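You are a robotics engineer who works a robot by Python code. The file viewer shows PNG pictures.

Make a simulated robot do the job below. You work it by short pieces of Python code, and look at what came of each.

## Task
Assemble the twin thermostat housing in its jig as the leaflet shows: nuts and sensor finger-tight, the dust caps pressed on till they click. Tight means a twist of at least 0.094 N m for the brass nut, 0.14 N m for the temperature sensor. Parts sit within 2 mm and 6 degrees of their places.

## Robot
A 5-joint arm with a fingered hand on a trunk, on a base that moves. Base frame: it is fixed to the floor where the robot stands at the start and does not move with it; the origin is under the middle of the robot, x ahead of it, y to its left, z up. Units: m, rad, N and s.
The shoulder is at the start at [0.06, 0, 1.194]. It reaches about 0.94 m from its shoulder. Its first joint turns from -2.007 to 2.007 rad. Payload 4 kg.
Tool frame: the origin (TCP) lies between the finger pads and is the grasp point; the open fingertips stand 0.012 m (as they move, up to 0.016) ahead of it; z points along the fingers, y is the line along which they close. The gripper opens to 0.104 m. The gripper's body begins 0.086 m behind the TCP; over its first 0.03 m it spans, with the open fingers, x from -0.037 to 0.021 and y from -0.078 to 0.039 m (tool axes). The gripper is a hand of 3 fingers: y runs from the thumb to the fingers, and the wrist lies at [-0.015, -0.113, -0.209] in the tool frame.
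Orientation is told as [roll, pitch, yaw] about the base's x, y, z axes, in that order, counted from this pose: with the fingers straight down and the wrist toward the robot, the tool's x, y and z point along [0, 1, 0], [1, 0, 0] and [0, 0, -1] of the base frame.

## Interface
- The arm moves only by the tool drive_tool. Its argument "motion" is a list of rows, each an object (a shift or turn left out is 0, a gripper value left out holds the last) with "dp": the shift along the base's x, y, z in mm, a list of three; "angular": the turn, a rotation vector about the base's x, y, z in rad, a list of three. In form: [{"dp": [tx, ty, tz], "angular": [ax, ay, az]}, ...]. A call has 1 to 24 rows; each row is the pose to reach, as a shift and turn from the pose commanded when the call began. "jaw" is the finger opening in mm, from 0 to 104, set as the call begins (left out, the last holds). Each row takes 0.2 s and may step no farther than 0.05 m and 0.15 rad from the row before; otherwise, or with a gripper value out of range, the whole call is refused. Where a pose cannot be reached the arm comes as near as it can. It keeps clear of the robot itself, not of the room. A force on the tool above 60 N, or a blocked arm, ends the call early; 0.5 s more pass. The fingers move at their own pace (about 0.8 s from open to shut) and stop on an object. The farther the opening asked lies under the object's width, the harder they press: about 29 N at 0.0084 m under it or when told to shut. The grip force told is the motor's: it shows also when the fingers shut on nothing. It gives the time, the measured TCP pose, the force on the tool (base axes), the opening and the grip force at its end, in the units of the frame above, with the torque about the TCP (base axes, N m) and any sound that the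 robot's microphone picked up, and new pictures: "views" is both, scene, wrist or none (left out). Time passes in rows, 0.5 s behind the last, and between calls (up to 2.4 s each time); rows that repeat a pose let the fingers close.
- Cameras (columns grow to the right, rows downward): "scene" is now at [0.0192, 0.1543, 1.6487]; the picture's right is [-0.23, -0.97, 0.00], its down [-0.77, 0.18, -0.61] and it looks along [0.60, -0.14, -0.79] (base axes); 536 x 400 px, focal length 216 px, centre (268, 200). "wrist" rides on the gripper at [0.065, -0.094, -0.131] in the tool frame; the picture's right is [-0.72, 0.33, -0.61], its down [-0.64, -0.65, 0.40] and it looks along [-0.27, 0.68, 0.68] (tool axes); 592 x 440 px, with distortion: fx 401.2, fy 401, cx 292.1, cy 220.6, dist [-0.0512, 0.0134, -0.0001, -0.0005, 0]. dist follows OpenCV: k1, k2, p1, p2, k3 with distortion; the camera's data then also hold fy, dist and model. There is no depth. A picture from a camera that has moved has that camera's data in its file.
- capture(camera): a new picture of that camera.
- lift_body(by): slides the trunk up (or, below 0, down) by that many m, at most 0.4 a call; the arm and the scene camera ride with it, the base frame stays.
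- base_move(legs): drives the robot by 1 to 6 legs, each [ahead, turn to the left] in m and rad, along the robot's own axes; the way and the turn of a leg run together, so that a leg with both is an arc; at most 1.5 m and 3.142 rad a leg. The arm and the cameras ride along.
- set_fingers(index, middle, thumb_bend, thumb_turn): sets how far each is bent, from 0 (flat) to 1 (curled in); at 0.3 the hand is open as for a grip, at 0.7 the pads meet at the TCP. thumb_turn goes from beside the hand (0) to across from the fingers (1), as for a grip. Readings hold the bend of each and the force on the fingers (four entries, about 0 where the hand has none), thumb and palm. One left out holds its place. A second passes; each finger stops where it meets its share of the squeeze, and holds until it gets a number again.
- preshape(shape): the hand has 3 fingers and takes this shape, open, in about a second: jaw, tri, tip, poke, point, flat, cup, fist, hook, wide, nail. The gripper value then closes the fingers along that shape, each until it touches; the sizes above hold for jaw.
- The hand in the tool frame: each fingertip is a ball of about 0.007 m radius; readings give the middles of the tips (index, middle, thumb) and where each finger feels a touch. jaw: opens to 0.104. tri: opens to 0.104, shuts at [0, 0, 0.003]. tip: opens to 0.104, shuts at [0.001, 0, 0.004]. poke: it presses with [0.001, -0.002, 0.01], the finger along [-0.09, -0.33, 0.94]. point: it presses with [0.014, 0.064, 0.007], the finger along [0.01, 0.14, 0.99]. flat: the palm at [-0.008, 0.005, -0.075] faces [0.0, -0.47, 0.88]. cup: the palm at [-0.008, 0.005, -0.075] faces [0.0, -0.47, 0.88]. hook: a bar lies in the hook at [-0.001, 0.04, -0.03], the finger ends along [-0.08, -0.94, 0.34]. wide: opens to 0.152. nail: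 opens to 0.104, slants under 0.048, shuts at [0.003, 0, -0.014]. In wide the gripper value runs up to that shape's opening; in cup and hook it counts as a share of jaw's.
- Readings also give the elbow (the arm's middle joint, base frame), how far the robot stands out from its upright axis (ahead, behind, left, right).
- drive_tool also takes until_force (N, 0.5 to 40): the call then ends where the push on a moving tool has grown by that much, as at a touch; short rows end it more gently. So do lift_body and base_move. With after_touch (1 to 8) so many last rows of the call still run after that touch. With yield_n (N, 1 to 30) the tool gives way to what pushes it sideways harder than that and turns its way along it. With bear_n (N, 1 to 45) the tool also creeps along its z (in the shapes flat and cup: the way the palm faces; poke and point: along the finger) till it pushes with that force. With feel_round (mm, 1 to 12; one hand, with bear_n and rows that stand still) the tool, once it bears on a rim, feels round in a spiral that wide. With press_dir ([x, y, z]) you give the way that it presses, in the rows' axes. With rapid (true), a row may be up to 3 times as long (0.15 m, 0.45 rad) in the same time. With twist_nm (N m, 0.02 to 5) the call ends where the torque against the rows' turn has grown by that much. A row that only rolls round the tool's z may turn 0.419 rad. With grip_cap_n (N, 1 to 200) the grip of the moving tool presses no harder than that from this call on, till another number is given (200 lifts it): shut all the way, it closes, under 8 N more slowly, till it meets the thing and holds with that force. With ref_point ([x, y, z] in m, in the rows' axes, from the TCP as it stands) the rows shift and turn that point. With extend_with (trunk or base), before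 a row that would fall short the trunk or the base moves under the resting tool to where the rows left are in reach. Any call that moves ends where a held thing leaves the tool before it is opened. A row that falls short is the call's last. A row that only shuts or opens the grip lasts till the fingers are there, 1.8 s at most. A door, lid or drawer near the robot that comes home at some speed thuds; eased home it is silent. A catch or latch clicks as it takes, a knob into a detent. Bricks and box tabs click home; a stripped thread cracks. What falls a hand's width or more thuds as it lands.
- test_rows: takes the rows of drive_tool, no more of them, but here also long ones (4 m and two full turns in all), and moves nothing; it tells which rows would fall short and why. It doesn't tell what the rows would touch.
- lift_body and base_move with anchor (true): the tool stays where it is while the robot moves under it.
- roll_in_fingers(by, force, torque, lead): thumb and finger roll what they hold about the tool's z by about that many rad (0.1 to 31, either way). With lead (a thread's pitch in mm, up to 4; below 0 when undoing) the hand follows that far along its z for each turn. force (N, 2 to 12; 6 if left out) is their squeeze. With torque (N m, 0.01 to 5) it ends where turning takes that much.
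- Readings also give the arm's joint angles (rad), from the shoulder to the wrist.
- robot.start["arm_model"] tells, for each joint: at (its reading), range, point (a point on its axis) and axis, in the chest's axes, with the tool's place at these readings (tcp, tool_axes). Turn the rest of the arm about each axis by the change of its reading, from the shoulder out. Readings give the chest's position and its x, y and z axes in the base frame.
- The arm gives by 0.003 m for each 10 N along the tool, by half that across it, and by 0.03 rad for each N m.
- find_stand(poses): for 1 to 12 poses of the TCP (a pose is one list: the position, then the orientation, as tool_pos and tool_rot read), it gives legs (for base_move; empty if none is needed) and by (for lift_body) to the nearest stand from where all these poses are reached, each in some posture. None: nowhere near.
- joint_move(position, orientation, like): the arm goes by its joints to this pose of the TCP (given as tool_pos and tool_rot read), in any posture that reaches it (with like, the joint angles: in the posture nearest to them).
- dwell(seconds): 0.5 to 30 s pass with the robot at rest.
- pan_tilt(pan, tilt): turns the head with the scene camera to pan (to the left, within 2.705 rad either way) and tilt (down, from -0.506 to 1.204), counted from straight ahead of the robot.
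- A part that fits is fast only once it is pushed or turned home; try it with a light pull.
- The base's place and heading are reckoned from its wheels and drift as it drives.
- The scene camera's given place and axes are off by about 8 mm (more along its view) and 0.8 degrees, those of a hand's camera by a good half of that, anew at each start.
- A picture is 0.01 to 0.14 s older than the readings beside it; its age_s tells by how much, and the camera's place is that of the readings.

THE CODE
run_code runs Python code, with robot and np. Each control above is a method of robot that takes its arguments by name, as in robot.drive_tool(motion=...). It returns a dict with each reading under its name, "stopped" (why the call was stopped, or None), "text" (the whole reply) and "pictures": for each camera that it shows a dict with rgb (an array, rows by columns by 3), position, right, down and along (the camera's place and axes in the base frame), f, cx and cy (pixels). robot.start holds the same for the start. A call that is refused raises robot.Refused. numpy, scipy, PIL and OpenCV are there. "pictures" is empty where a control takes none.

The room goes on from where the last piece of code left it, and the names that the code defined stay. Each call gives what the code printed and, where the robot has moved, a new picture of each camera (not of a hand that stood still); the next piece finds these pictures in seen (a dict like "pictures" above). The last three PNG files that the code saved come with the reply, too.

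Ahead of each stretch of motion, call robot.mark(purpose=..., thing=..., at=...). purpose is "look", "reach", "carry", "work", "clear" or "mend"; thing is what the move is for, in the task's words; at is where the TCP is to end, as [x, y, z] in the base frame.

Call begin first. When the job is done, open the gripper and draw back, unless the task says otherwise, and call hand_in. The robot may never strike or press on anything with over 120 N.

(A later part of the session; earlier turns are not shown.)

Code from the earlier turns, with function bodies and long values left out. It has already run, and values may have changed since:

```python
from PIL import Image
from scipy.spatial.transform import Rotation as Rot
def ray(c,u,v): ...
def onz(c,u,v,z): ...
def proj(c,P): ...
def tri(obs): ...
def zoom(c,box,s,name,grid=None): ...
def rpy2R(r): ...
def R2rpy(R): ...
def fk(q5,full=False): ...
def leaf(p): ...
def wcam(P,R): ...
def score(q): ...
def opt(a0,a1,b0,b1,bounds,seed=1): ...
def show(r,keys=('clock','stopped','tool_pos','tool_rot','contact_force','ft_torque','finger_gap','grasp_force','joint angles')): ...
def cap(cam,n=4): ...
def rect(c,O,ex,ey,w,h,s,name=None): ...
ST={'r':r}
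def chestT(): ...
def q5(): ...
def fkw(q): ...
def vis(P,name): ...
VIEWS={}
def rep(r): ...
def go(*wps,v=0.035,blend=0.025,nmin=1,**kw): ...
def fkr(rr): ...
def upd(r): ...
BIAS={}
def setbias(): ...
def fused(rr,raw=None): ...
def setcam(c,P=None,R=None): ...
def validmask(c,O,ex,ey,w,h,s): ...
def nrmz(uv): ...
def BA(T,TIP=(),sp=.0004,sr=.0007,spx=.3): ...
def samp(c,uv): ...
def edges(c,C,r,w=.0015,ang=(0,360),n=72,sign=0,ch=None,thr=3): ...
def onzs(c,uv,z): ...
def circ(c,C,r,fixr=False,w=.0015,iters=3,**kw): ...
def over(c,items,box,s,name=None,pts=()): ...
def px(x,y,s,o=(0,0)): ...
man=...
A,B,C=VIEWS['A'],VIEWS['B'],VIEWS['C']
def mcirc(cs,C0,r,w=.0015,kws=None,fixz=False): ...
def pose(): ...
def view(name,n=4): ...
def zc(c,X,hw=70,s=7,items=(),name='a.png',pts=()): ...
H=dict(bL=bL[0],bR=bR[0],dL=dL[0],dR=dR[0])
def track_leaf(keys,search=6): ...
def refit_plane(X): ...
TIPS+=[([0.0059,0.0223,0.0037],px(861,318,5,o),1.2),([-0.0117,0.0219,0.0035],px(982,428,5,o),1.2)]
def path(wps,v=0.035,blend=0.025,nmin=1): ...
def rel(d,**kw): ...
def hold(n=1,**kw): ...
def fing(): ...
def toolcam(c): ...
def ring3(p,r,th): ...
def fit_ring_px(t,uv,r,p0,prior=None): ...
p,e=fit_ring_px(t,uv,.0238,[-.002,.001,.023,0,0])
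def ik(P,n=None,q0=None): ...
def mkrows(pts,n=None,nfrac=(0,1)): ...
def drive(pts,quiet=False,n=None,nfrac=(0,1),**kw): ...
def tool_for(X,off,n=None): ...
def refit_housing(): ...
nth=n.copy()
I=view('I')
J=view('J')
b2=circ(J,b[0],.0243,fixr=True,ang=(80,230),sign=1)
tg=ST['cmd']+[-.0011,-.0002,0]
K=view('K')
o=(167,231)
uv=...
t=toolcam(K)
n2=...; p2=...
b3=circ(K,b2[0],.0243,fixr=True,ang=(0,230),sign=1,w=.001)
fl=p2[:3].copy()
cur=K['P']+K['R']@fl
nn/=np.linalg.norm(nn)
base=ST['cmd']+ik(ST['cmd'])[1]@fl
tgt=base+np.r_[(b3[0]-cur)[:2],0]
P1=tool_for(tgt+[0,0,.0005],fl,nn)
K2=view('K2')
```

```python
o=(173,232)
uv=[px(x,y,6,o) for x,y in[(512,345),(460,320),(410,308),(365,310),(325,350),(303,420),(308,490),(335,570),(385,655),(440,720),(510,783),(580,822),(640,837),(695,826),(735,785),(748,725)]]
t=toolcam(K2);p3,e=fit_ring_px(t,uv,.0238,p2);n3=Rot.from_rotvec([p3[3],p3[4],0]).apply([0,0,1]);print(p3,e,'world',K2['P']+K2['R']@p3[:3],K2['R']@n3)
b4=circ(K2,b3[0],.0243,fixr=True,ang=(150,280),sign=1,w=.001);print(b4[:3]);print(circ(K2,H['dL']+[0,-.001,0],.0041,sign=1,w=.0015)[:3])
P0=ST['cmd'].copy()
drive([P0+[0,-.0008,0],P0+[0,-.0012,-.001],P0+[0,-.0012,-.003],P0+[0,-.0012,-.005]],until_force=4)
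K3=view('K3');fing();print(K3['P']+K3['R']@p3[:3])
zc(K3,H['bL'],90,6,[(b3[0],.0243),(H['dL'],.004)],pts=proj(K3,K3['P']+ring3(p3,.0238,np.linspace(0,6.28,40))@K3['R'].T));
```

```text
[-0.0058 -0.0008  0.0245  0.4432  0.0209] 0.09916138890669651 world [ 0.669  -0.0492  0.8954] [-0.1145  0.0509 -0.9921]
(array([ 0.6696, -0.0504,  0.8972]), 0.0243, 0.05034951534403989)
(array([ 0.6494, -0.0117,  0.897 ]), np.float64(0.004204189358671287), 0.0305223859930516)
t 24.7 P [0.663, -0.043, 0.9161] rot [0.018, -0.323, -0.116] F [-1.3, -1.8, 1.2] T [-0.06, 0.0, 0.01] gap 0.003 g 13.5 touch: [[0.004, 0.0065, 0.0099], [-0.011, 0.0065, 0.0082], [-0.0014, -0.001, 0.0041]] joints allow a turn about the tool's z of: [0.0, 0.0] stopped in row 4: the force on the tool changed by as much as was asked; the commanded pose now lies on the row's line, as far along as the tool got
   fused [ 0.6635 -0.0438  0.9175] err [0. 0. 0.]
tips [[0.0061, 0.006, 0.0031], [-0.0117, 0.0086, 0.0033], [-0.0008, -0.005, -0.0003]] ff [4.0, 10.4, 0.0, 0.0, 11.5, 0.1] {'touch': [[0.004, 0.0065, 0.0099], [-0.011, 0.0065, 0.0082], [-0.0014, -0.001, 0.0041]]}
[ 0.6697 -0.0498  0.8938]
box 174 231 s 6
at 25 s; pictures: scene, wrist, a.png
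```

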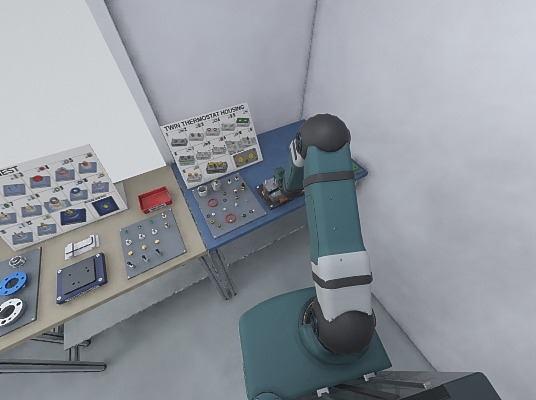

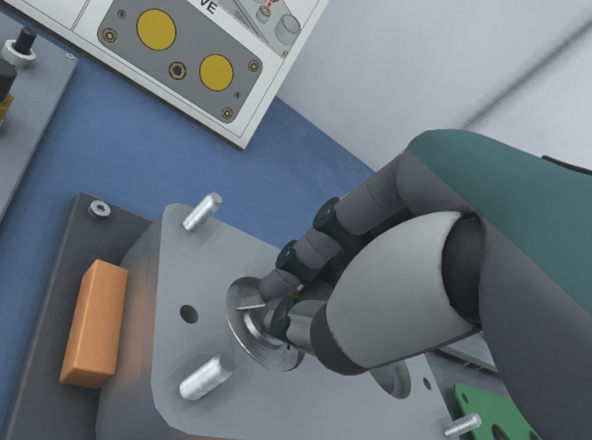

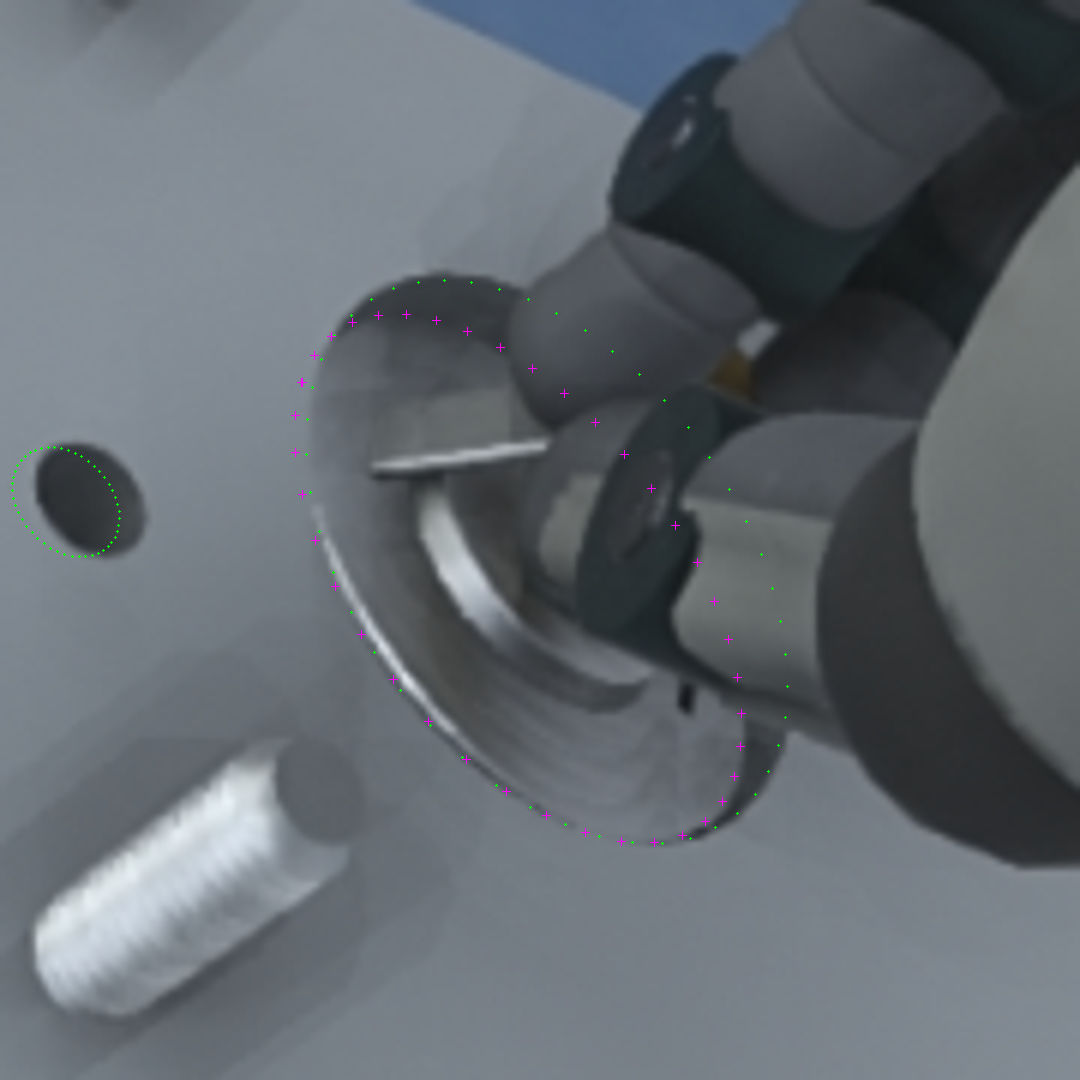

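```python
robot.mark(purpose='clear',thing='the first thermostat',at=(ST['cmd']+[0,0,.05]).tolist())
hold(1,jaw=28)
go(ST['cmd']+[0,0,.03],[.668,-.035,.975],n=[0,0,1],nfrac=(.2,1),v=.02)
L=view('L')
zc(L,H['bL'],90,6,[(b3[0],.0243),(b3[0]-[0,0,.0055],.0238,(255,0,0)),(b3[0]+[0,0,.018],.0057,(255,0,0)),(H['dL'],.004)]);
```

```text
t 26.2 P [0.6633, -0.043, 0.9163] rot [0.019, -0.32, -0.116] F [2.0, 0.1, 1.5] T [-0.02, 0.02, 0.05] gap 0.0299 g 0.1 mean force: [0.41, -0.46, 0.73] touch: [-, -, [0.0038, -0.0243, 0.0101]] joints allow a turn about the tool's z of: [0.0, 0.0]
   fused [ 0.6634 -0.0438  0.9172] err [-0.1 -0.1 -0.3]
t 27.7 P [0.6658, -0.0353, 0.9754] rot [0.001, -0.003, -0.082] F [-0.9, -0.9, 0.6] T [0.02, -0.02, -0.01] gap 0.0298 g 0.1 joints allow a turn about the tool's z of: [0.0, 0.0]
   fused [ 0.6662 -0.0355  0.9754] err [-1.8 -0.5  0.4]
box 131 255 s 6
at 28 s; pictures: scene, wrist, a.png
```

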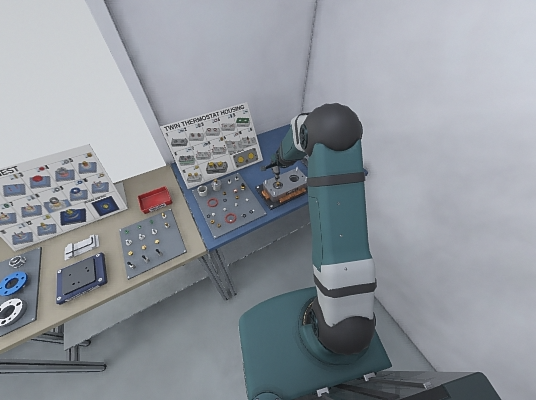

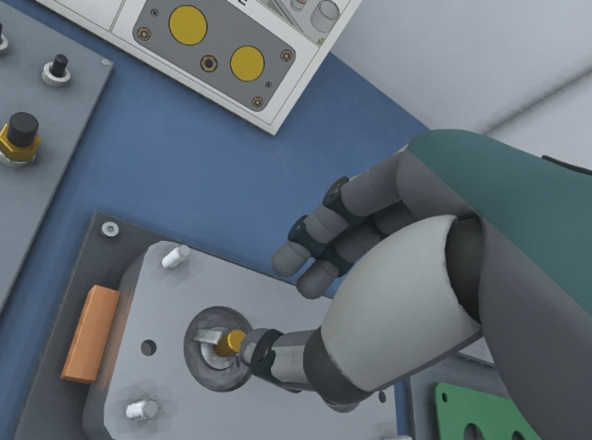

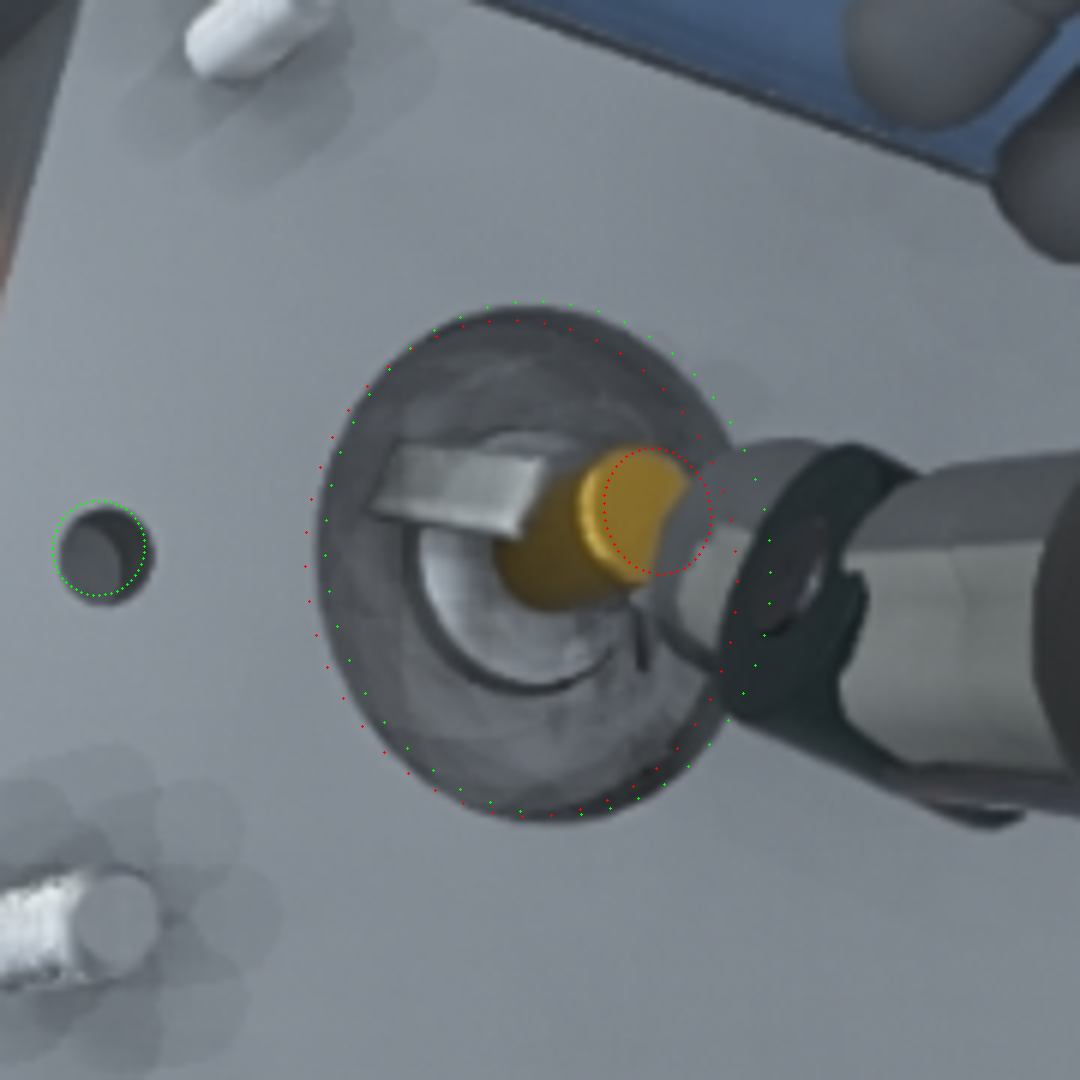

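```python
print(setbias(),BIAS)
for c in VIEWS.values(): c['P0'],c['R0']=fused(c['r'],c['raw'])
keys=['V1','V2','A','B','C','D','E','G','I','J','K','K2','L']
TL=track_leaf(keys,8)
man['dowL']={k:proj(VIEWS[k],circ(VIEWS[k],H['dL']+[0,-.001,0],.0041,sign=1,w=.0015)[0])[0] for k in('A','B','I','J','K','K2','L')}
man['boreL']={k:proj(VIEWS[k],circ(VIEWS[k],H['bL']+[0,-.001,0],.0243,sign=1,w=.0015,ang=an,fixr=True)[0])[0] for k,an in(('A',(0,360)),('B',(0,360)),('I',(40,270)),('L',(-10,250)))}
man['dowR']={k:proj(VIEWS[k],circ(VIEWS[k],H['dR']+[0,-.001,0],.004,sign=1,w=.002)[0])[0] for k in('A','I','J','K','K2','L')}
man['th1']['E']=px(566,585,7,(210,225));man['scr']['E']=px(42,63,7,(210,225))
man.pop('studBL')
X,e,pi=BA(TL+list(man.values()),TIPS,sp=.0005,sr=.0008)
for i,k in enumerate(man): print(k,X[len(TL)+i],e[pi==len(TL)+i].ravel().round(2))
PT=dict(zip(man,X[len(TL):]));refit_plane(X[:len(TL)])
print(proj(wcam(np.zeros(3),np.eye(3)),[t[0] for t in TIPS])-[t[1] for t in TIPS])
th2=PT['th2']
rect(VIEWS['G'],[th2[0]+.04,th2[1]+.04,.893],[0,-1,0],[-1,0,0],.08,.08,8000,'a.png');
```

```text
(array([0.0006, 0.0008, 0.0009]), array([0.0013, 0.0014, 0.0012])) {'p': array([-0.0001,  0.0008, -0.0009]), 'w': array([ 0.0003, -0.0002, -0.0003])}
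mount [ 0.2973  0.144  -3.3193 -0.0767 -0.9249 -1.4857] sd [0.336  0.4421 0.4646 1.1473 1.2609 0.802 ] rms 0.0771777790392138 185
{'A': [-0.7, 0.2, 0.3, 0.1, -0.2, 1.9], 'B': [0.1, -0.1, -0.2, -0.9, -0.5, 0.5], 'C': [0.4, -1.1, 0.6, 1.8, 0.1, -2.7], 'D': [-0.1, 0.0, -0.2, -0.7, 0.1, 0.8], 'E': [0.2, 0.1, 0.4, -0.4, -0.4, 0.1], 'G': [-0.1, 0.4, -0.3, -0.2, -0.0, 0.2], 'I': [0.2, 0.1, 0.2, 0.4, -0.6, -0.8], 'J': [-0.2, 0.5, -0.2, -0.0, 0.4, -0.1], 'K': [0.0, 0.3, -0.2, -0.1, 0.4, 0.3], 'K2': [0.3, -0.3, -0.3, -0.4, 0.3, -0.3], 'L': [-0.2, 0.1, -0.2, 0.2, -0.1, -0.0], 'V1': [-0.4, -0.0, -0.8, -0.4, 0.7, 0.3], 'V2': [0.5, -0.3, 0.8, 0.5, -0.2, -0.6]}
dowL [ 0.6464 -0.0105  0.8999] [ 0.1   0.36  0.09  0.02 -0.07  0.   -0.04 -0.15  0.05 -0.04 -0.04 -0.03 -0.02  0.02]
studFL [ 0.6179 -0.019   0.9194] [ 0.05  0.26 -0.02 -0.25]
sens [0.72   0.1108 0.8905] [-0.1   0.28  0.16 -0.25]
cu [0.7063 0.1504 0.8715] [-0.08  0.23  0.12 -0.19]
post [0.6435 0.106  0.8682] [-0.04  0.12  0.06 -0.11]
peg [0.5797 0.0868 0.8627] [ 0.08 -0.28 -0.11  0.27]
wash [0.5744 0.098  0.8618] [ 0.02 -0.06 -0.02  0.06]
dow1 [0.7732 0.1703 0.879 ] [-0.11  0.33  0.18 -0.25]
nut [0.6676 0.148  0.8686] [-0.05  0.15  0.07 -0.12]
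nut2 [0.7063 0.203  0.8677] [-0.07  0.24  0.11 -0.17]
th1 [0.7368 0.2999 0.9101] [ 0.   -0.13  0.2   0.14 -0.17 -0.07]
th2 [0.7567 0.2326 0.9097] [-0.12  0.02  0.07 -0.  ]
scr [0.7636 0.3488 0.8582] [-0.21  0.02 -0.08 -0.04  0.15  0.03]
boreL [ 0.6668 -0.0481  0.9   ] [-0.01  0.05 -0.03  0.04 -0.02 -0.1   0.05  0.04]
dowR [ 0.6961 -0.1792  0.9   ] [ 0.14 -0.34 -0.16  0.19  0.1   0.18  0.06  0.02  0.05 -0.08 -0.15  0.01]
[[-0.5108  0.2312]
 [-0.8162 -0.6335]
 [ 0.213  -1.0865]
 [ 2.467  -0.106 ]]
at 28 s; pictures: a.png
```

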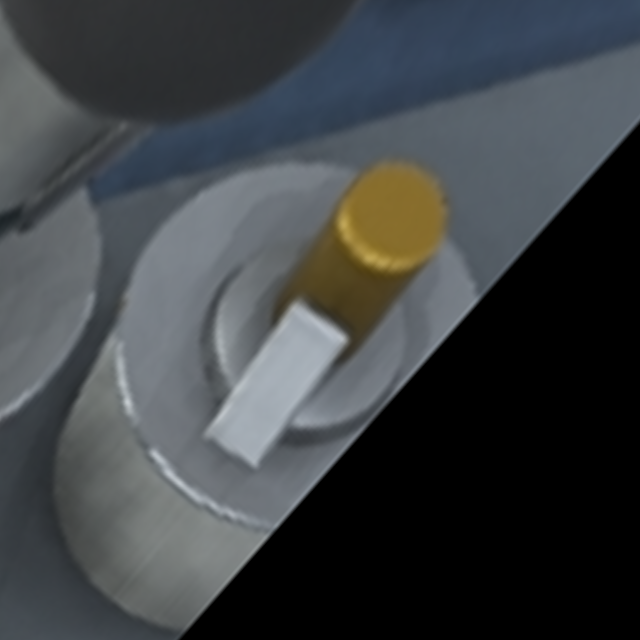

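```python
H.update(bL=PT['boreL'],dL=PT['dowL'],dR=PT['dowR'])
H['bR']=mcirc([A],onz(A,226,282,.9),.024,.0015,kws=[dict(sign=1)],fixz=True)[0];print(H,mcirc([A],H['bL'],.024,.0015,kws=[dict(sign=1)],fixz=True))
robot.mark(purpose='reach',thing='the second thermostat',at=[.7567,.2326,.906])
r=upd(robot.preshape(shape='tip'));fing()
go([.72,.12,.975],th2+[-.005,-.008,.05],jaw=28,blend=.06);fing()
M=view('M')
zc(M,th2,100,5.5,[(th2,.0057),(th2-[0,0,.0235],.0234)],pts=proj(M,M['P']+np.array(ST['r']['fingertips'])@M['R'].T));
```

```text
{'bL': array([ 0.6668, -0.0481,  0.9   ]), 'bR': array([ 0.6927, -0.1364,  0.9   ]), 'dL': array([ 0.6464, -0.0105,  0.8999]), 'dR': array([ 0.6961, -0.1792,  0.9   ])} (array([ 0.6669, -0.0481,  0.9   ]), np.float64(0.02409), 0.036)
tips [[-0.0007, 0.0575, 0.0019], [-0.0087, -0.0039, -0.0437], [0.0, -0.0578, 0.0013]] ff [0.1, 0.0, 0.0, 0.1, 0.1, 0.0] {}
t 31.5 P [0.7538, 0.2261, 0.9607] rot [0.0, 0.002, 0.292] F [0.1, -0.2, 0.2] T [-0.01, -0.01, -0.04] gap 0.03 g 0.0 joints allow a turn about the tool's z of: [0.0, 0.0]
   fused [0.7531 0.2261 0.9603] err [1.4 1.5 0.6]
tips [[0.0006, 0.0199, 0.004], [-0.009, -0.0035, -0.0468], [-0.0001, -0.0219, 0.0032]] ff [0.0, 0.0, 0.1, 0.0, 0.0, 0.0] {}
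box 122 212 s 5.5
at 32 s; pictures: scene, wrist, a.png
```

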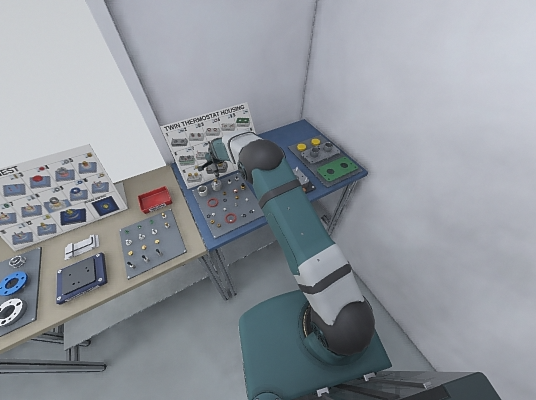

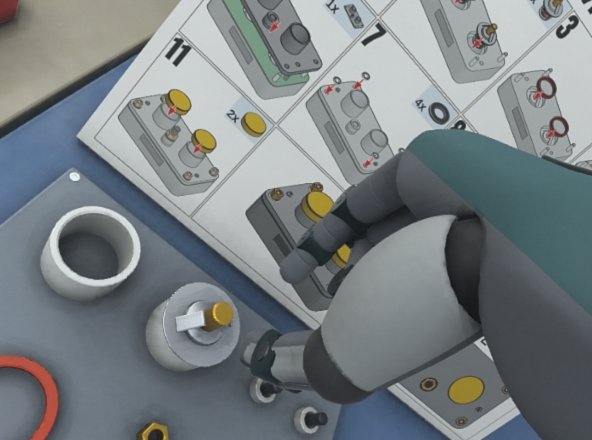

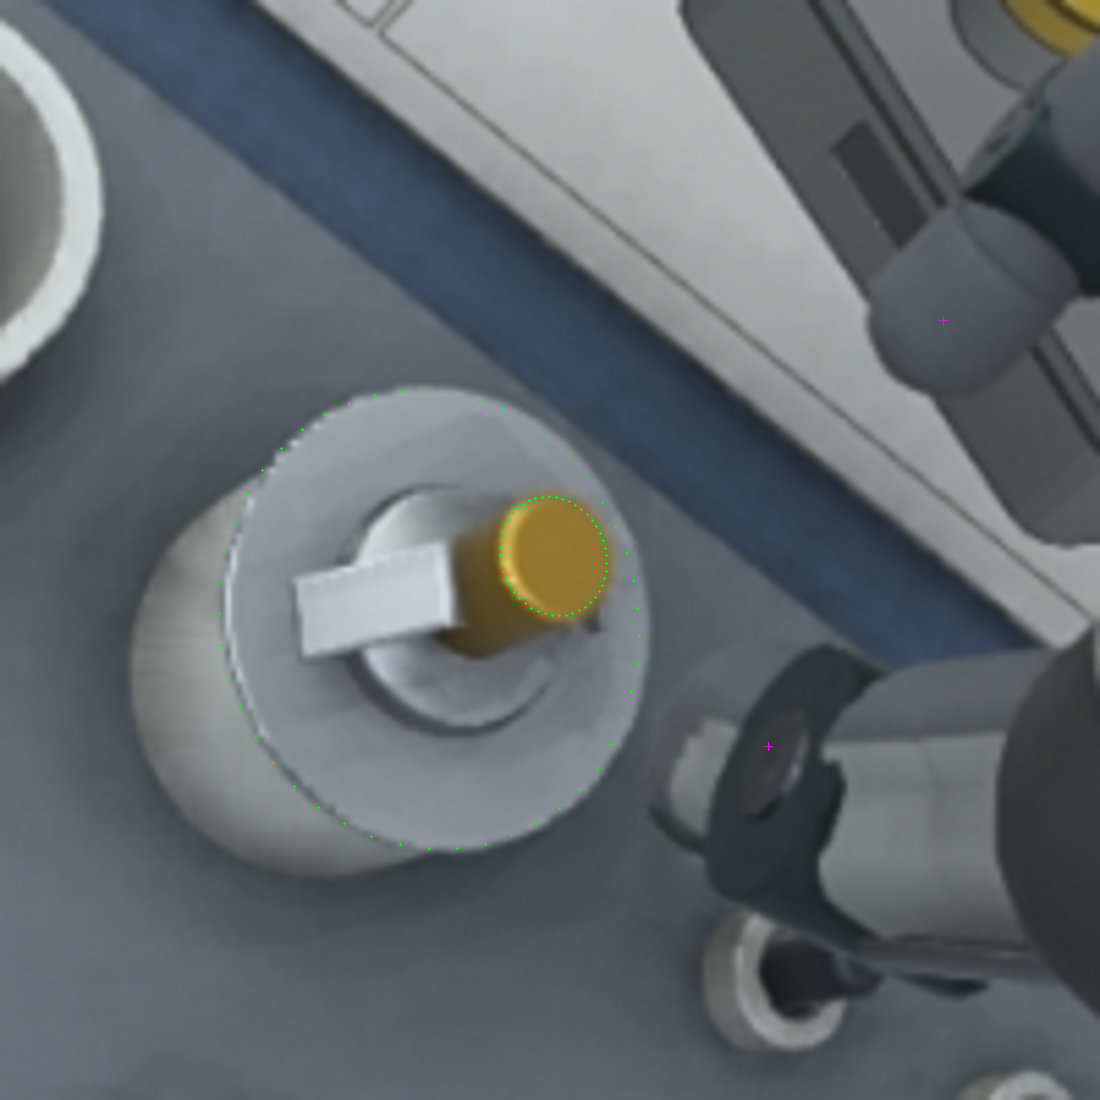

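```python
Pg=tool_for(th2,[.0005,-.001,.0045]);Pg[2]=th2[2]-.0045;print(Pg)
go(Pg+[0,0,.025],Pg,v=.02,blend=.012)
N=view('N');fing()
c=circ(N,th2,.006,ch=(1,0,-1),sign=-1,w=.0015,ang=(-100,80),fixr=True);print(c[:3],N['R'].T@(c[0]-N['P']))
zc(N,th2,70,7,[(th2,.006),(th2-[0,0,.0225],.0236)],pts=proj(N,N['P']+np.array(ST['r']['fingertips'])@N['R'].T));
```

```text
[0.7578 0.2324 0.9052]
t 32.8 P [0.7564, 0.2329, 0.9059] rot [-0.001, 0.001, 0.303] F [0.1, -0.5, -0.5] T [-0.02, 0.0, 0.02] gap 0.03 g 0.1 joints allow a turn about the tool's z of: [0.0, 0.0]
   fused [0.7566 0.2328 0.9056] err [-1.2  0.4  0.4]
tips [[0.0006, 0.0199, 0.004], [-0.009, -0.0035, -0.0468], [-0.0001, -0.0219, 0.0032]] ff [0.0, 0.1, 0.1, 0.0, 0.0, 0.0] {}
(array([0.7555, 0.233 , 0.9097]), 0.006, 0.028214224119450793) [ 0.0009 -0.0012 -0.0037]
box 219 229 s 7
at 33 s; pictures: scene, wrist, a.png
```

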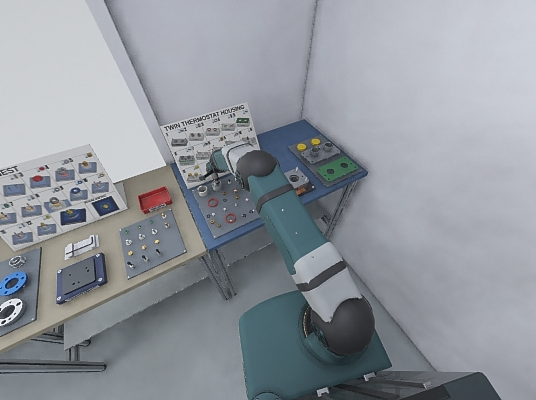

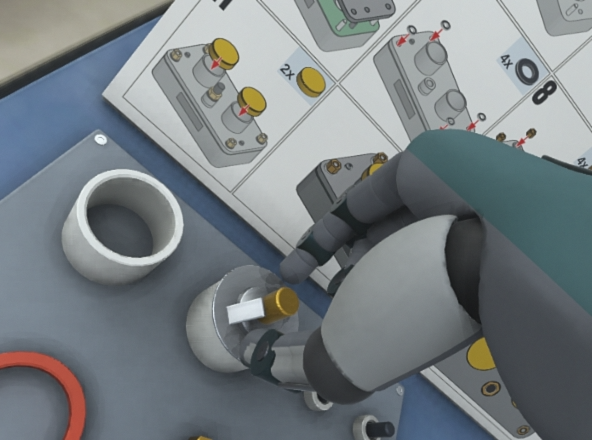

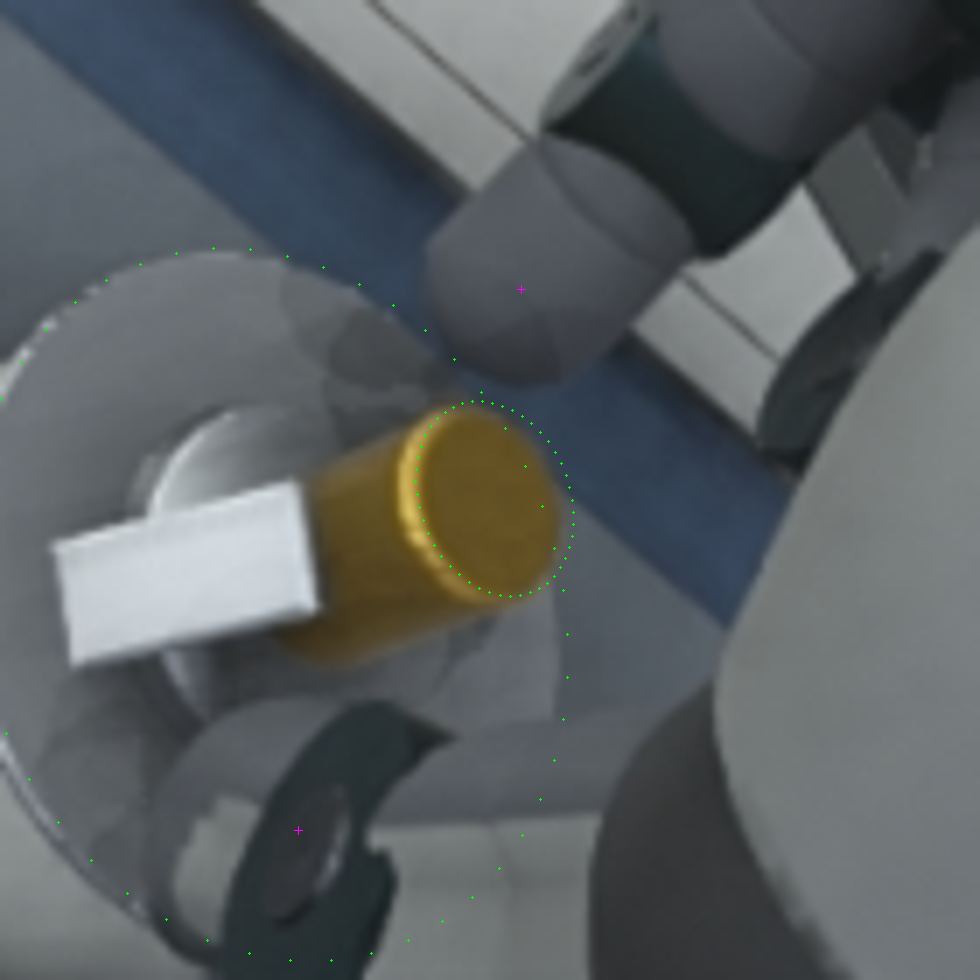

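```python
hold(1,jaw=0,grip_cap_n=10);fing()
O1=view('O1')
robot.mark(purpose='carry',thing='the second thermostat',at=[.6927,-.1364,.913])
rel([0,0,.05],v=.015);fing()
O2=view('O2')
a=zc(O1,O1['P']+[0,0,-.012],80,4.5,[(th2-[0,0,.0225],.0236)],None);b=zc(O2,O2['P']+[0,0,-.012],80,4.5,[(O2['P']+O2['R']@[.0005,-.001,.018],.0236)],None)
Image.fromarray(np.hstack([a,b])).save('a.png')
```

```text
t 34.5 P [0.7563, 0.2328, 0.9061] rot [-0.001, 0.001, 0.303] F [0.8, -0.2, 0.4] T [0.01, -0.02, -0.02] gap 0.0098 g 10.0 mean force: [-0.04, 0.02, 0.29] touch: [[0.0007, 0.0058, 0.0042], -, [0.0015, -0.0077, 0.0037]] joints allow a turn about the tool's z of: [0.0, 0.0]
   fused [0.7567 0.2327 0.9058] err [-1.1  0.3  0.6]
tips [[0.0022, 0.0103, 0.0042], [-0.0089, -0.0028, -0.0526], [0.0, -0.0123, 0.0019]] ff [8.6, 0.0, 0.1, 0.0, 8.5, 0.1] {'touch': [[0.0007, 0.0058, 0.0042], None, [0.0015, -0.0077, 0.0037]]}
t 36.2 P [0.7571, 0.2341, 0.955] rot [-0.001, 0.001, 0.303] F [-0.3, 1.0, -0.5] T [0.0, -0.02, 0.0] gap 0.0099 g 10.1 touch: [[0.0014, 0.0059, 0.0039], -, [0.0012, -0.0069, 0.0031]] joints allow a turn about the tool's z of: [0.0, 0.0]
   fused [0.757  0.2333 0.9545] err [-0.8  0.9 -0.7]
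tips [[0.0022, 0.0103, 0.0042], [-0.0088, -0.0028, -0.0586], [0.0, -0.0123, 0.0019]] ff [8.7, 0.0, 0.1, 0.0, 8.7, 0.1] {'touch': [[0.0014, 0.0059, 0.0039], None, [0.0012, -0.0069, 0.0031]]}
box 188 228 s 4.5
box 188 228 s 4.5
at 36 s; pictures: scene, wrist, a.png
```

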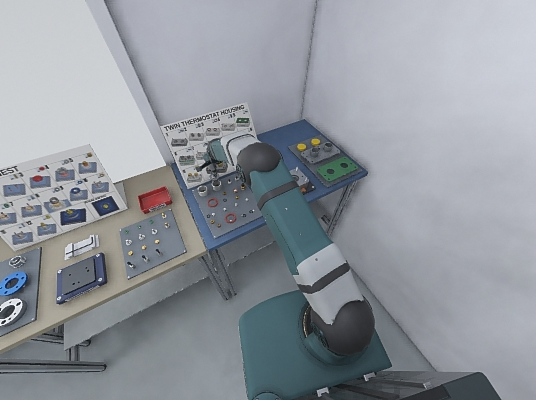

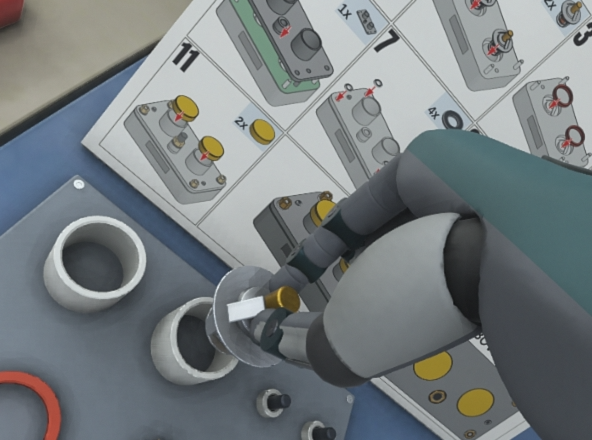

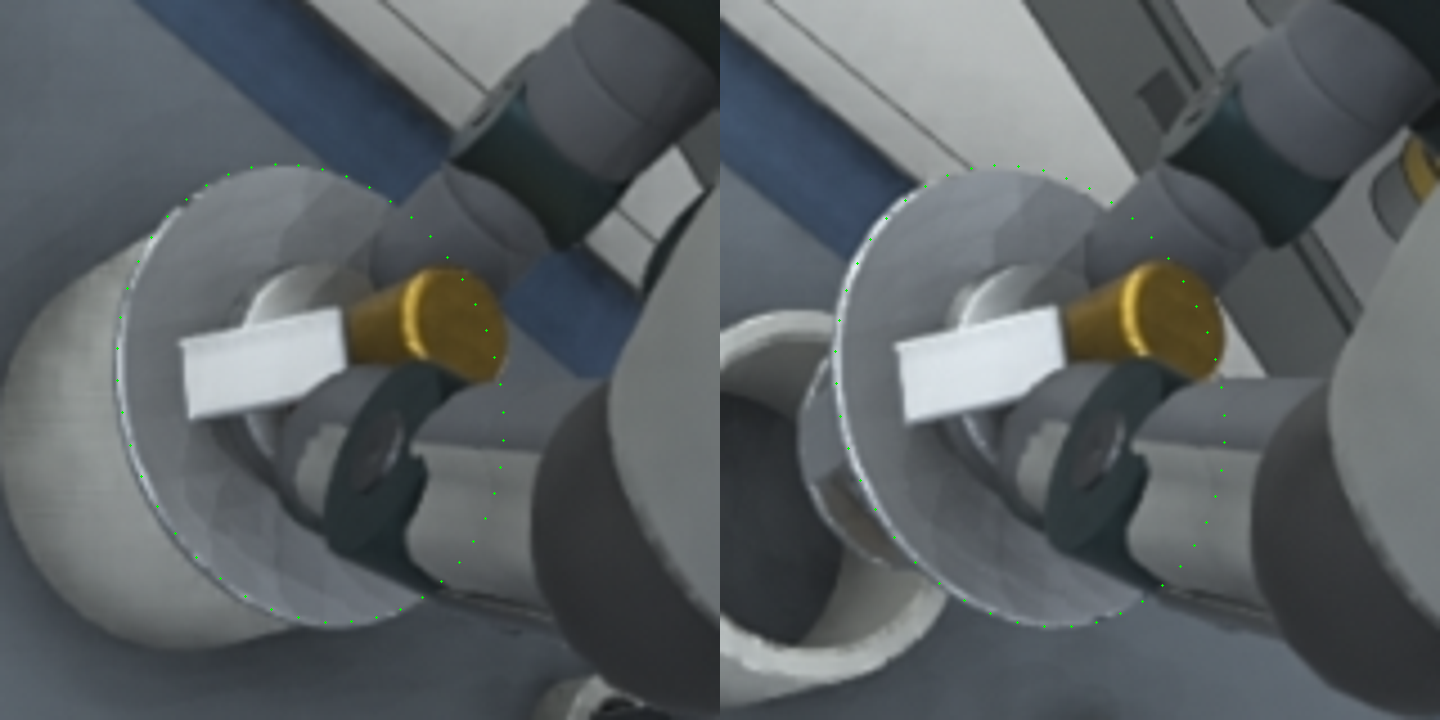

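```python
fl=np.array([.0007,-.0012,.018])
Pt=tool_for(H['bR']+[0,0,.006],fl);print(Pt)
go([ST['cmd'][0]-.005,ST['cmd'][1]-.02,.985],[Pt[0],Pt[1]+.005,.985],Pt+[0,0,.028],blend=.04)
go(Pt,v=.012,until_force=3)
Q=view('Q');fing()
b=circ(Q,H['bR'],.0241,fixr=True,ang=(80,230),sign=1);f=circ(Q,Q['P']+Q['R']@fl,.0236,fixr=True,ang=(60,240),w=.001);print(b[:3],f[:3],Q['P']+Q['R']@fl,circ(Q,H['dL'],.004,sign=1)[:3])
zc(Q,H['bR'],90,6,[(b[0],.0241),(f[0],.0236,(255,0,255))]);
```

```text
[ 0.6937 -0.1374  0.924 ]
t 39.5 P [0.694, -0.1364, 0.9495] rot [0.0, 0.002, -0.235] F [-0.3, 0.0, -0.9] T [-0.05, -0.02, 0.04] gap 0.0098 g 10.1 touch: [[0.0009, 0.0052, 0.0041], -, [0.002, -0.0067, 0.0032]] joints allow a turn about the tool's z of: [0.0, 0.0]
   fused [ 0.6932 -0.137   0.9505] err [-0.5  0.4 -1.5]
t 41.1 P [0.6932, -0.1382, 0.9236] rot [0.0, 0.002, -0.235] F [-0.6, 0.9, -1.1] T [0.01, 0.02, 0.03] gap 0.0096 g 9.8 touch: [[0.0009, 0.0065, 0.0043], -, [0.0012, -0.0067, 0.0027]] joints allow a turn about the tool's z of: [0.0, 0.0]
   fused [ 0.6928 -0.1377  0.9232] err [-0.9 -0.3 -0.8]
tips [[0.0009, 0.0101, 0.0039], [-0.0088, -0.0028, -0.0586], [0.0006, -0.0119, 0.0028]] ff [9.2, 0.0, 0.0, 0.0, 9.1, 0.1] {'touch': [[0.0009, 0.0065, 0.0043], None, [0.0012, -0.0067, 0.0027]]}
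Traceback (most recent call last):
  File "code36", line 7, in <module>
    b=circ(Q,H['bR'],.0241,fixr=True,ang=(80,230),sign=1);f=circ(Q,Q['P']+Q['R']@fl,.0236,fixr=True,ang=(60,240),w=.001);print(b[:3],f[:3],Q['P']+Q['R']@fl,circ(Q,H['dL'],.004,sign=1)[:3])
                                                                                                                                                            ~~~~^^^^^^^^^^^^^^^^^^^^^^^
  File "code16", line 24, in circ
    E=edges(c,C,r,w=w if it==0 else max(w*.6,.0007),**kw);Q=onzs(c,E,C[2])[:,:2]
                                                            ~~~~^^^^^^^^^^
  File "code16", line 20, in onzs
    D=nrmz(uv)@np.array([c['right'],c['down'],c['along']]);return c['position']+D*((z-c['position'][2])/D[:,2:])
      ~~~~^^^^
  File "code15", line 30, in nrmz
    p=cv2.undistortPoints(np.array(uv,float).reshape(-1,1,2),KM,DI).reshape(-1,2);return np.c_[p,np.ones(len(p))]
      ~~~~~~~~~~~~~~~~~~~^^^^^^^^^^^^^^^^^^^^^^^^^^^^^^^^^^^^^^^^^^
cv2.error: OpenCV(4.12.0) /io/opencv/modules/calib3d/src/undistort.dispatch.cpp:347: error: (-215:Assertion failed) CV_IS_MAT(_src) && CV_IS_MAT(_dst) && (_src->rows == 1 || _src->cols == 1) && (_dst->rows == 1 || _dst->cols == 1) && _src->cols + _src->rows - 1 == _dst->rows + _dst->cols - 1 && (CV_MAT_TYPE(_src->type) == CV_32FC2 || CV_MAT_TYPE(_src->type) == CV_64FC2) && (CV_MAT_TYPE(_dst->type) == CV_32FC2 || CV_MAT_TYPE(_dst->type) == CV_64FC2) in function 'cvUndistortPointsInternal'
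at 41 s; pictures: scene, wrist
```

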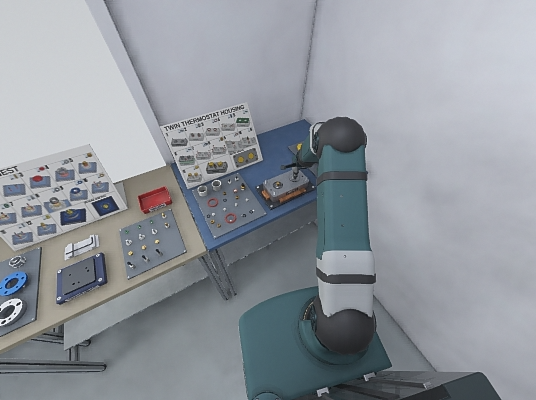

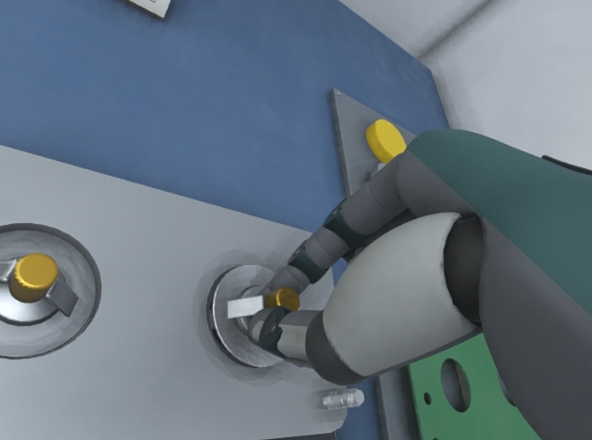

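```python
print(b[:3],f[:3],Q['P']+Q['R']@fl)
bl=circ(Q,H['bL'],.0241,ang=(-140,60),sign=1);print(bl[:3])
zc(Q,H['bR'],80,7,[(b[0],.0241),(f[0],.0236,(255,0,255))]);
```

```text
(array([ 0.6929, -0.1365,  0.9   ]), 0.0241, 0.05350261024508751) (array([ 0.692 , -0.1363,  0.9056]), 0.0236, 0.05485223604791839) [ 0.6919 -0.1366  0.9056]
(array([ 0.667 , -0.0485,  0.9   ]), np.float64(0.023957379143007267), 0.03891758174643864)
box 172 234 s 7
at 41 s; pictures: a.png
```

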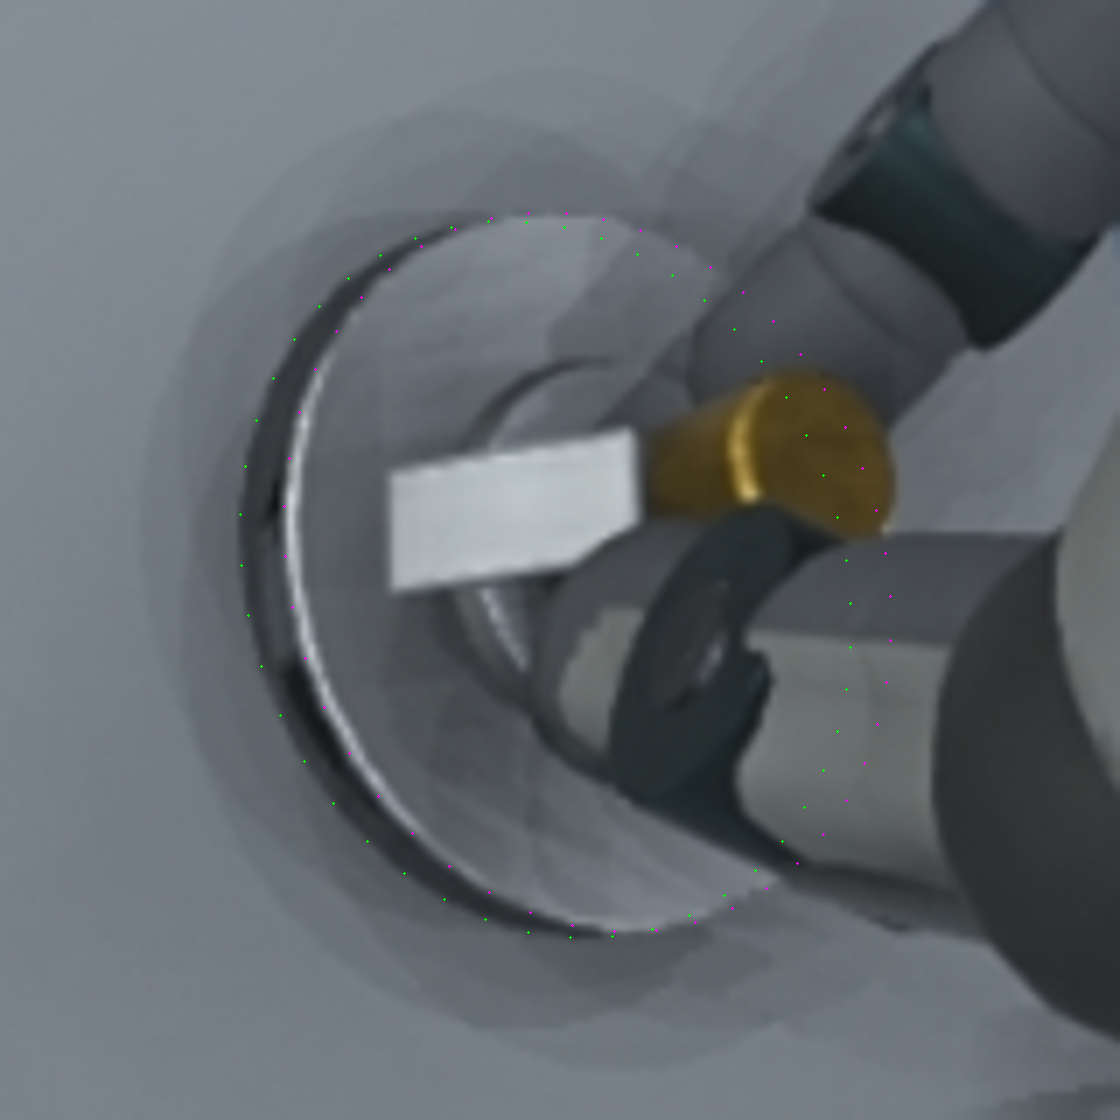

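```python
tg=ST['cmd']+[.0006,-.0001,0]
go(tg+[0,0,-.001],tg+[0,0,-.014],v=.003,blend=.001,until_force=3)
Q2=view('Q2');fing();print(Q2['P']+Q2['R']@fl)
zc(Q2,H['bR'],80,7,[(b[0],.0241),(Q2['P']+Q2['R']@fl,.0236,(255,0,255))]);
```

```text
t 42.4 P [0.694, -0.1375, 0.9108] rot [0.0, 0.001, -0.235] F [-0.2, -0.8, 1.2] T [-0.01, 0.02, -0.04] gap 0.0095 g 9.7 touch: [[0.001, 0.0063, 0.0047], -, [0.0006, -0.0061, 0.0032]] joints allow a turn about the tool's z of: [0.0, 0.0]
   fused [ 0.6938 -0.138   0.9109] err [-0.5 -0.5  0.9]
tips [[0.0009, 0.0101, 0.0039], [-0.0088, -0.0028, -0.0586], [0.0006, -0.0119, 0.0028]] ff [9.6, 0.0, 0.1, 0.0, 9.3, 0.0] {'touch': [[0.001, 0.0063, 0.0047], None, [0.0006, -0.0061, 0.0032]]}
[ 0.6928 -0.1374  0.893 ]
box 185 228 s 7
at 42 s; pictures: scene, wrist, a.png
```

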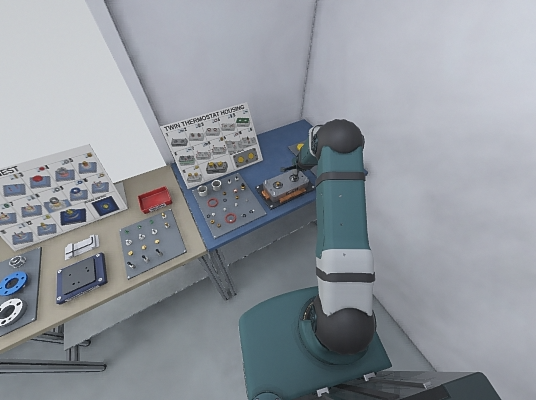

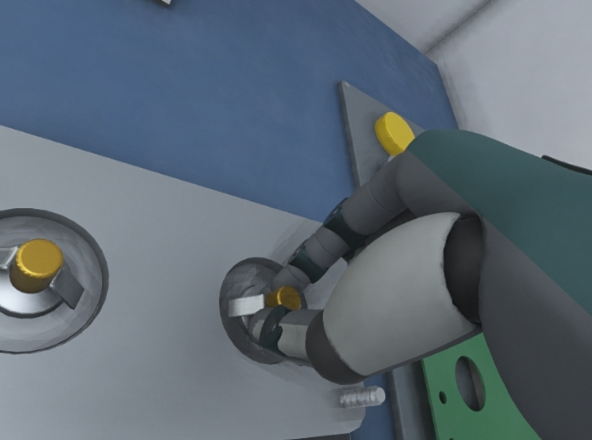

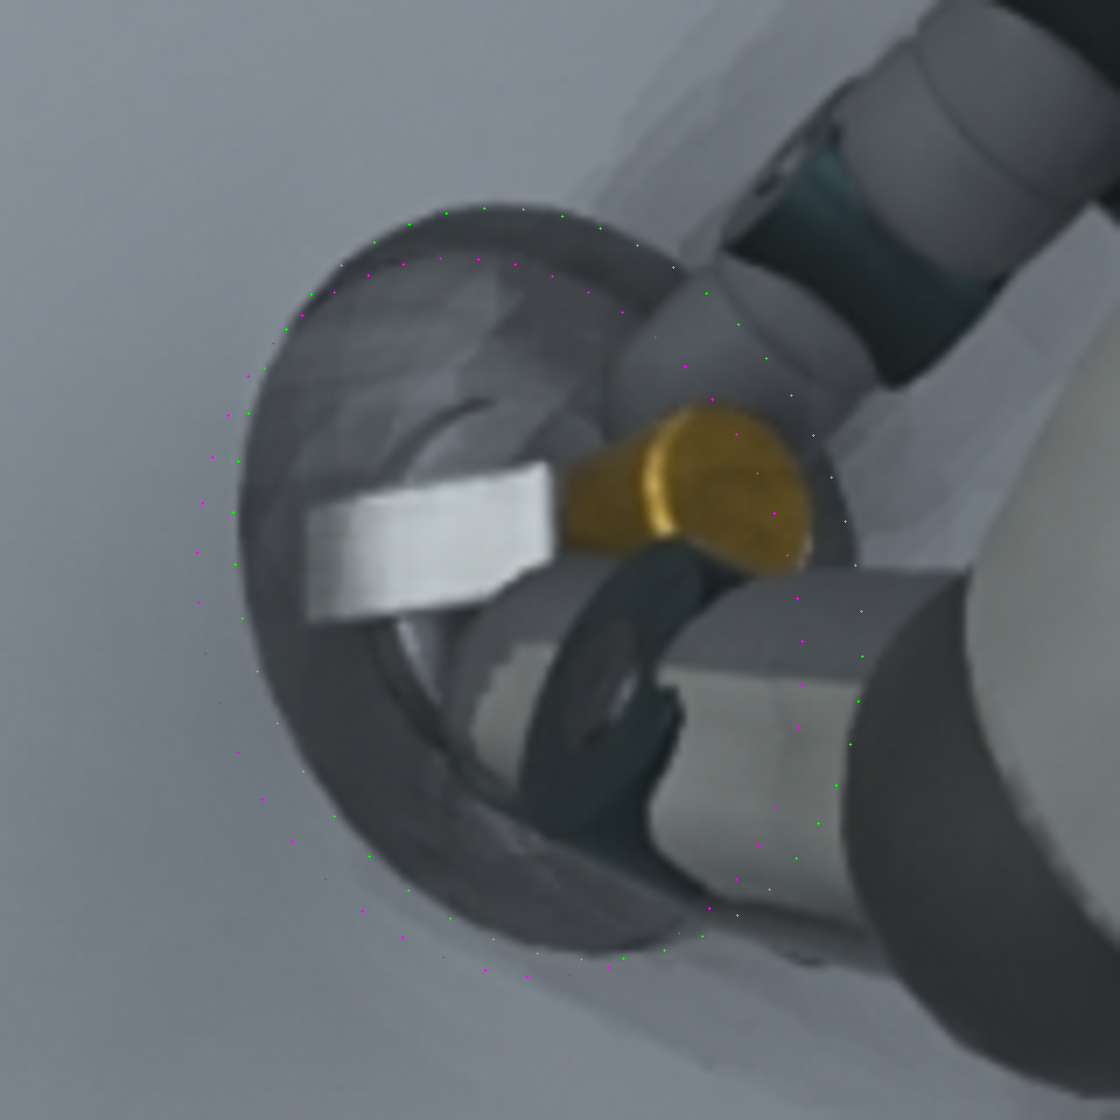

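```python
robot.mark(purpose='clear',thing='the second thermostat',at=(ST['cmd']+[0,0,.04]).tolist())
hold(1,jaw=26)
rel([0,0,.04],v=.02)
R1=view('R1')
ring1=circ(C,onz(C,*px(495,440,3),.8635),.0236,w=.002,ch=(1,-1,0),sign=-1)[0];print(ring1)
robot.mark(purpose='reach',thing='the first O-ring',at=[ring1[0],ring1[1],.869])
go([.68,.0,.965],[.665,.2,.95],ring1+[-.006,-.008,.055],jaw=62,blend=.05);fing()
R2=view('R2')
zc(R1,H['bR'],80,5,[(H['bR'],.024),(H['bR']-[0,0,.0065],.0236,(255,0,255)),(H['bR']+[0,0,.0165],.0057)],'b.png');
zc(R2,ring1,100,5.5,[(ring1,.0236)],pts=proj(R2,R2['P']+np.array(ST['r']['fingertips'])@R2['R'].T));
```

```text
t 43.9 P [0.6937, -0.1381, 0.909] rot [0.0, 0.002, -0.235] F [0.5, -0.8, 0.1] T [-0.01, -0.02, -0.03] gap 0.0267 g 0.0 mean force: [0.06, 0.1, 0.53] joints allow a turn about the tool's z of: [0.0, 0.0]
   fused [ 0.6934 -0.1382  0.9093] err [-0.9 -0.7 -0.7]
t 45.3 P [0.6937, -0.1379, 0.9484] rot [0.0, 0.002, -0.235] F [-0.5, -0.2, -0.1] T [0.03, 0.04, 0.01] gap 0.0252 g 0.0 joints allow a turn about the tool's z of: [0.0, 0.0]
   fused [ 0.6939 -0.1382  0.9492] err [-0.4 -0.8 -0.8]
[0.6651 0.2611 0.8635]
t 48.6 P [0.6591, 0.2519, 0.9168] rot [0.002, 0.001, 0.373] F [0.0, 0.3, 1.4] T [0.01, -0.01, -0.02] gap 0.062 g 0.1 joints allow a turn about the tool's z of: [0.0, 0.0]
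   fused [0.6592 0.252  0.9176] err [ 0.1 -1.1 -0.9]
tips [[-0.0004, 0.0384, 0.0042], [-0.0077, -0.0031, -0.0473], [0.0005, -0.0392, 0.0028]] ff [0.0, 0.1, 0.0, 0.0, 0.0, 0.0] {}
box 142 248 s 5
box 119 207 s 5.5
at 49 s; pictures: scene, wrist, b.png, a.png
```

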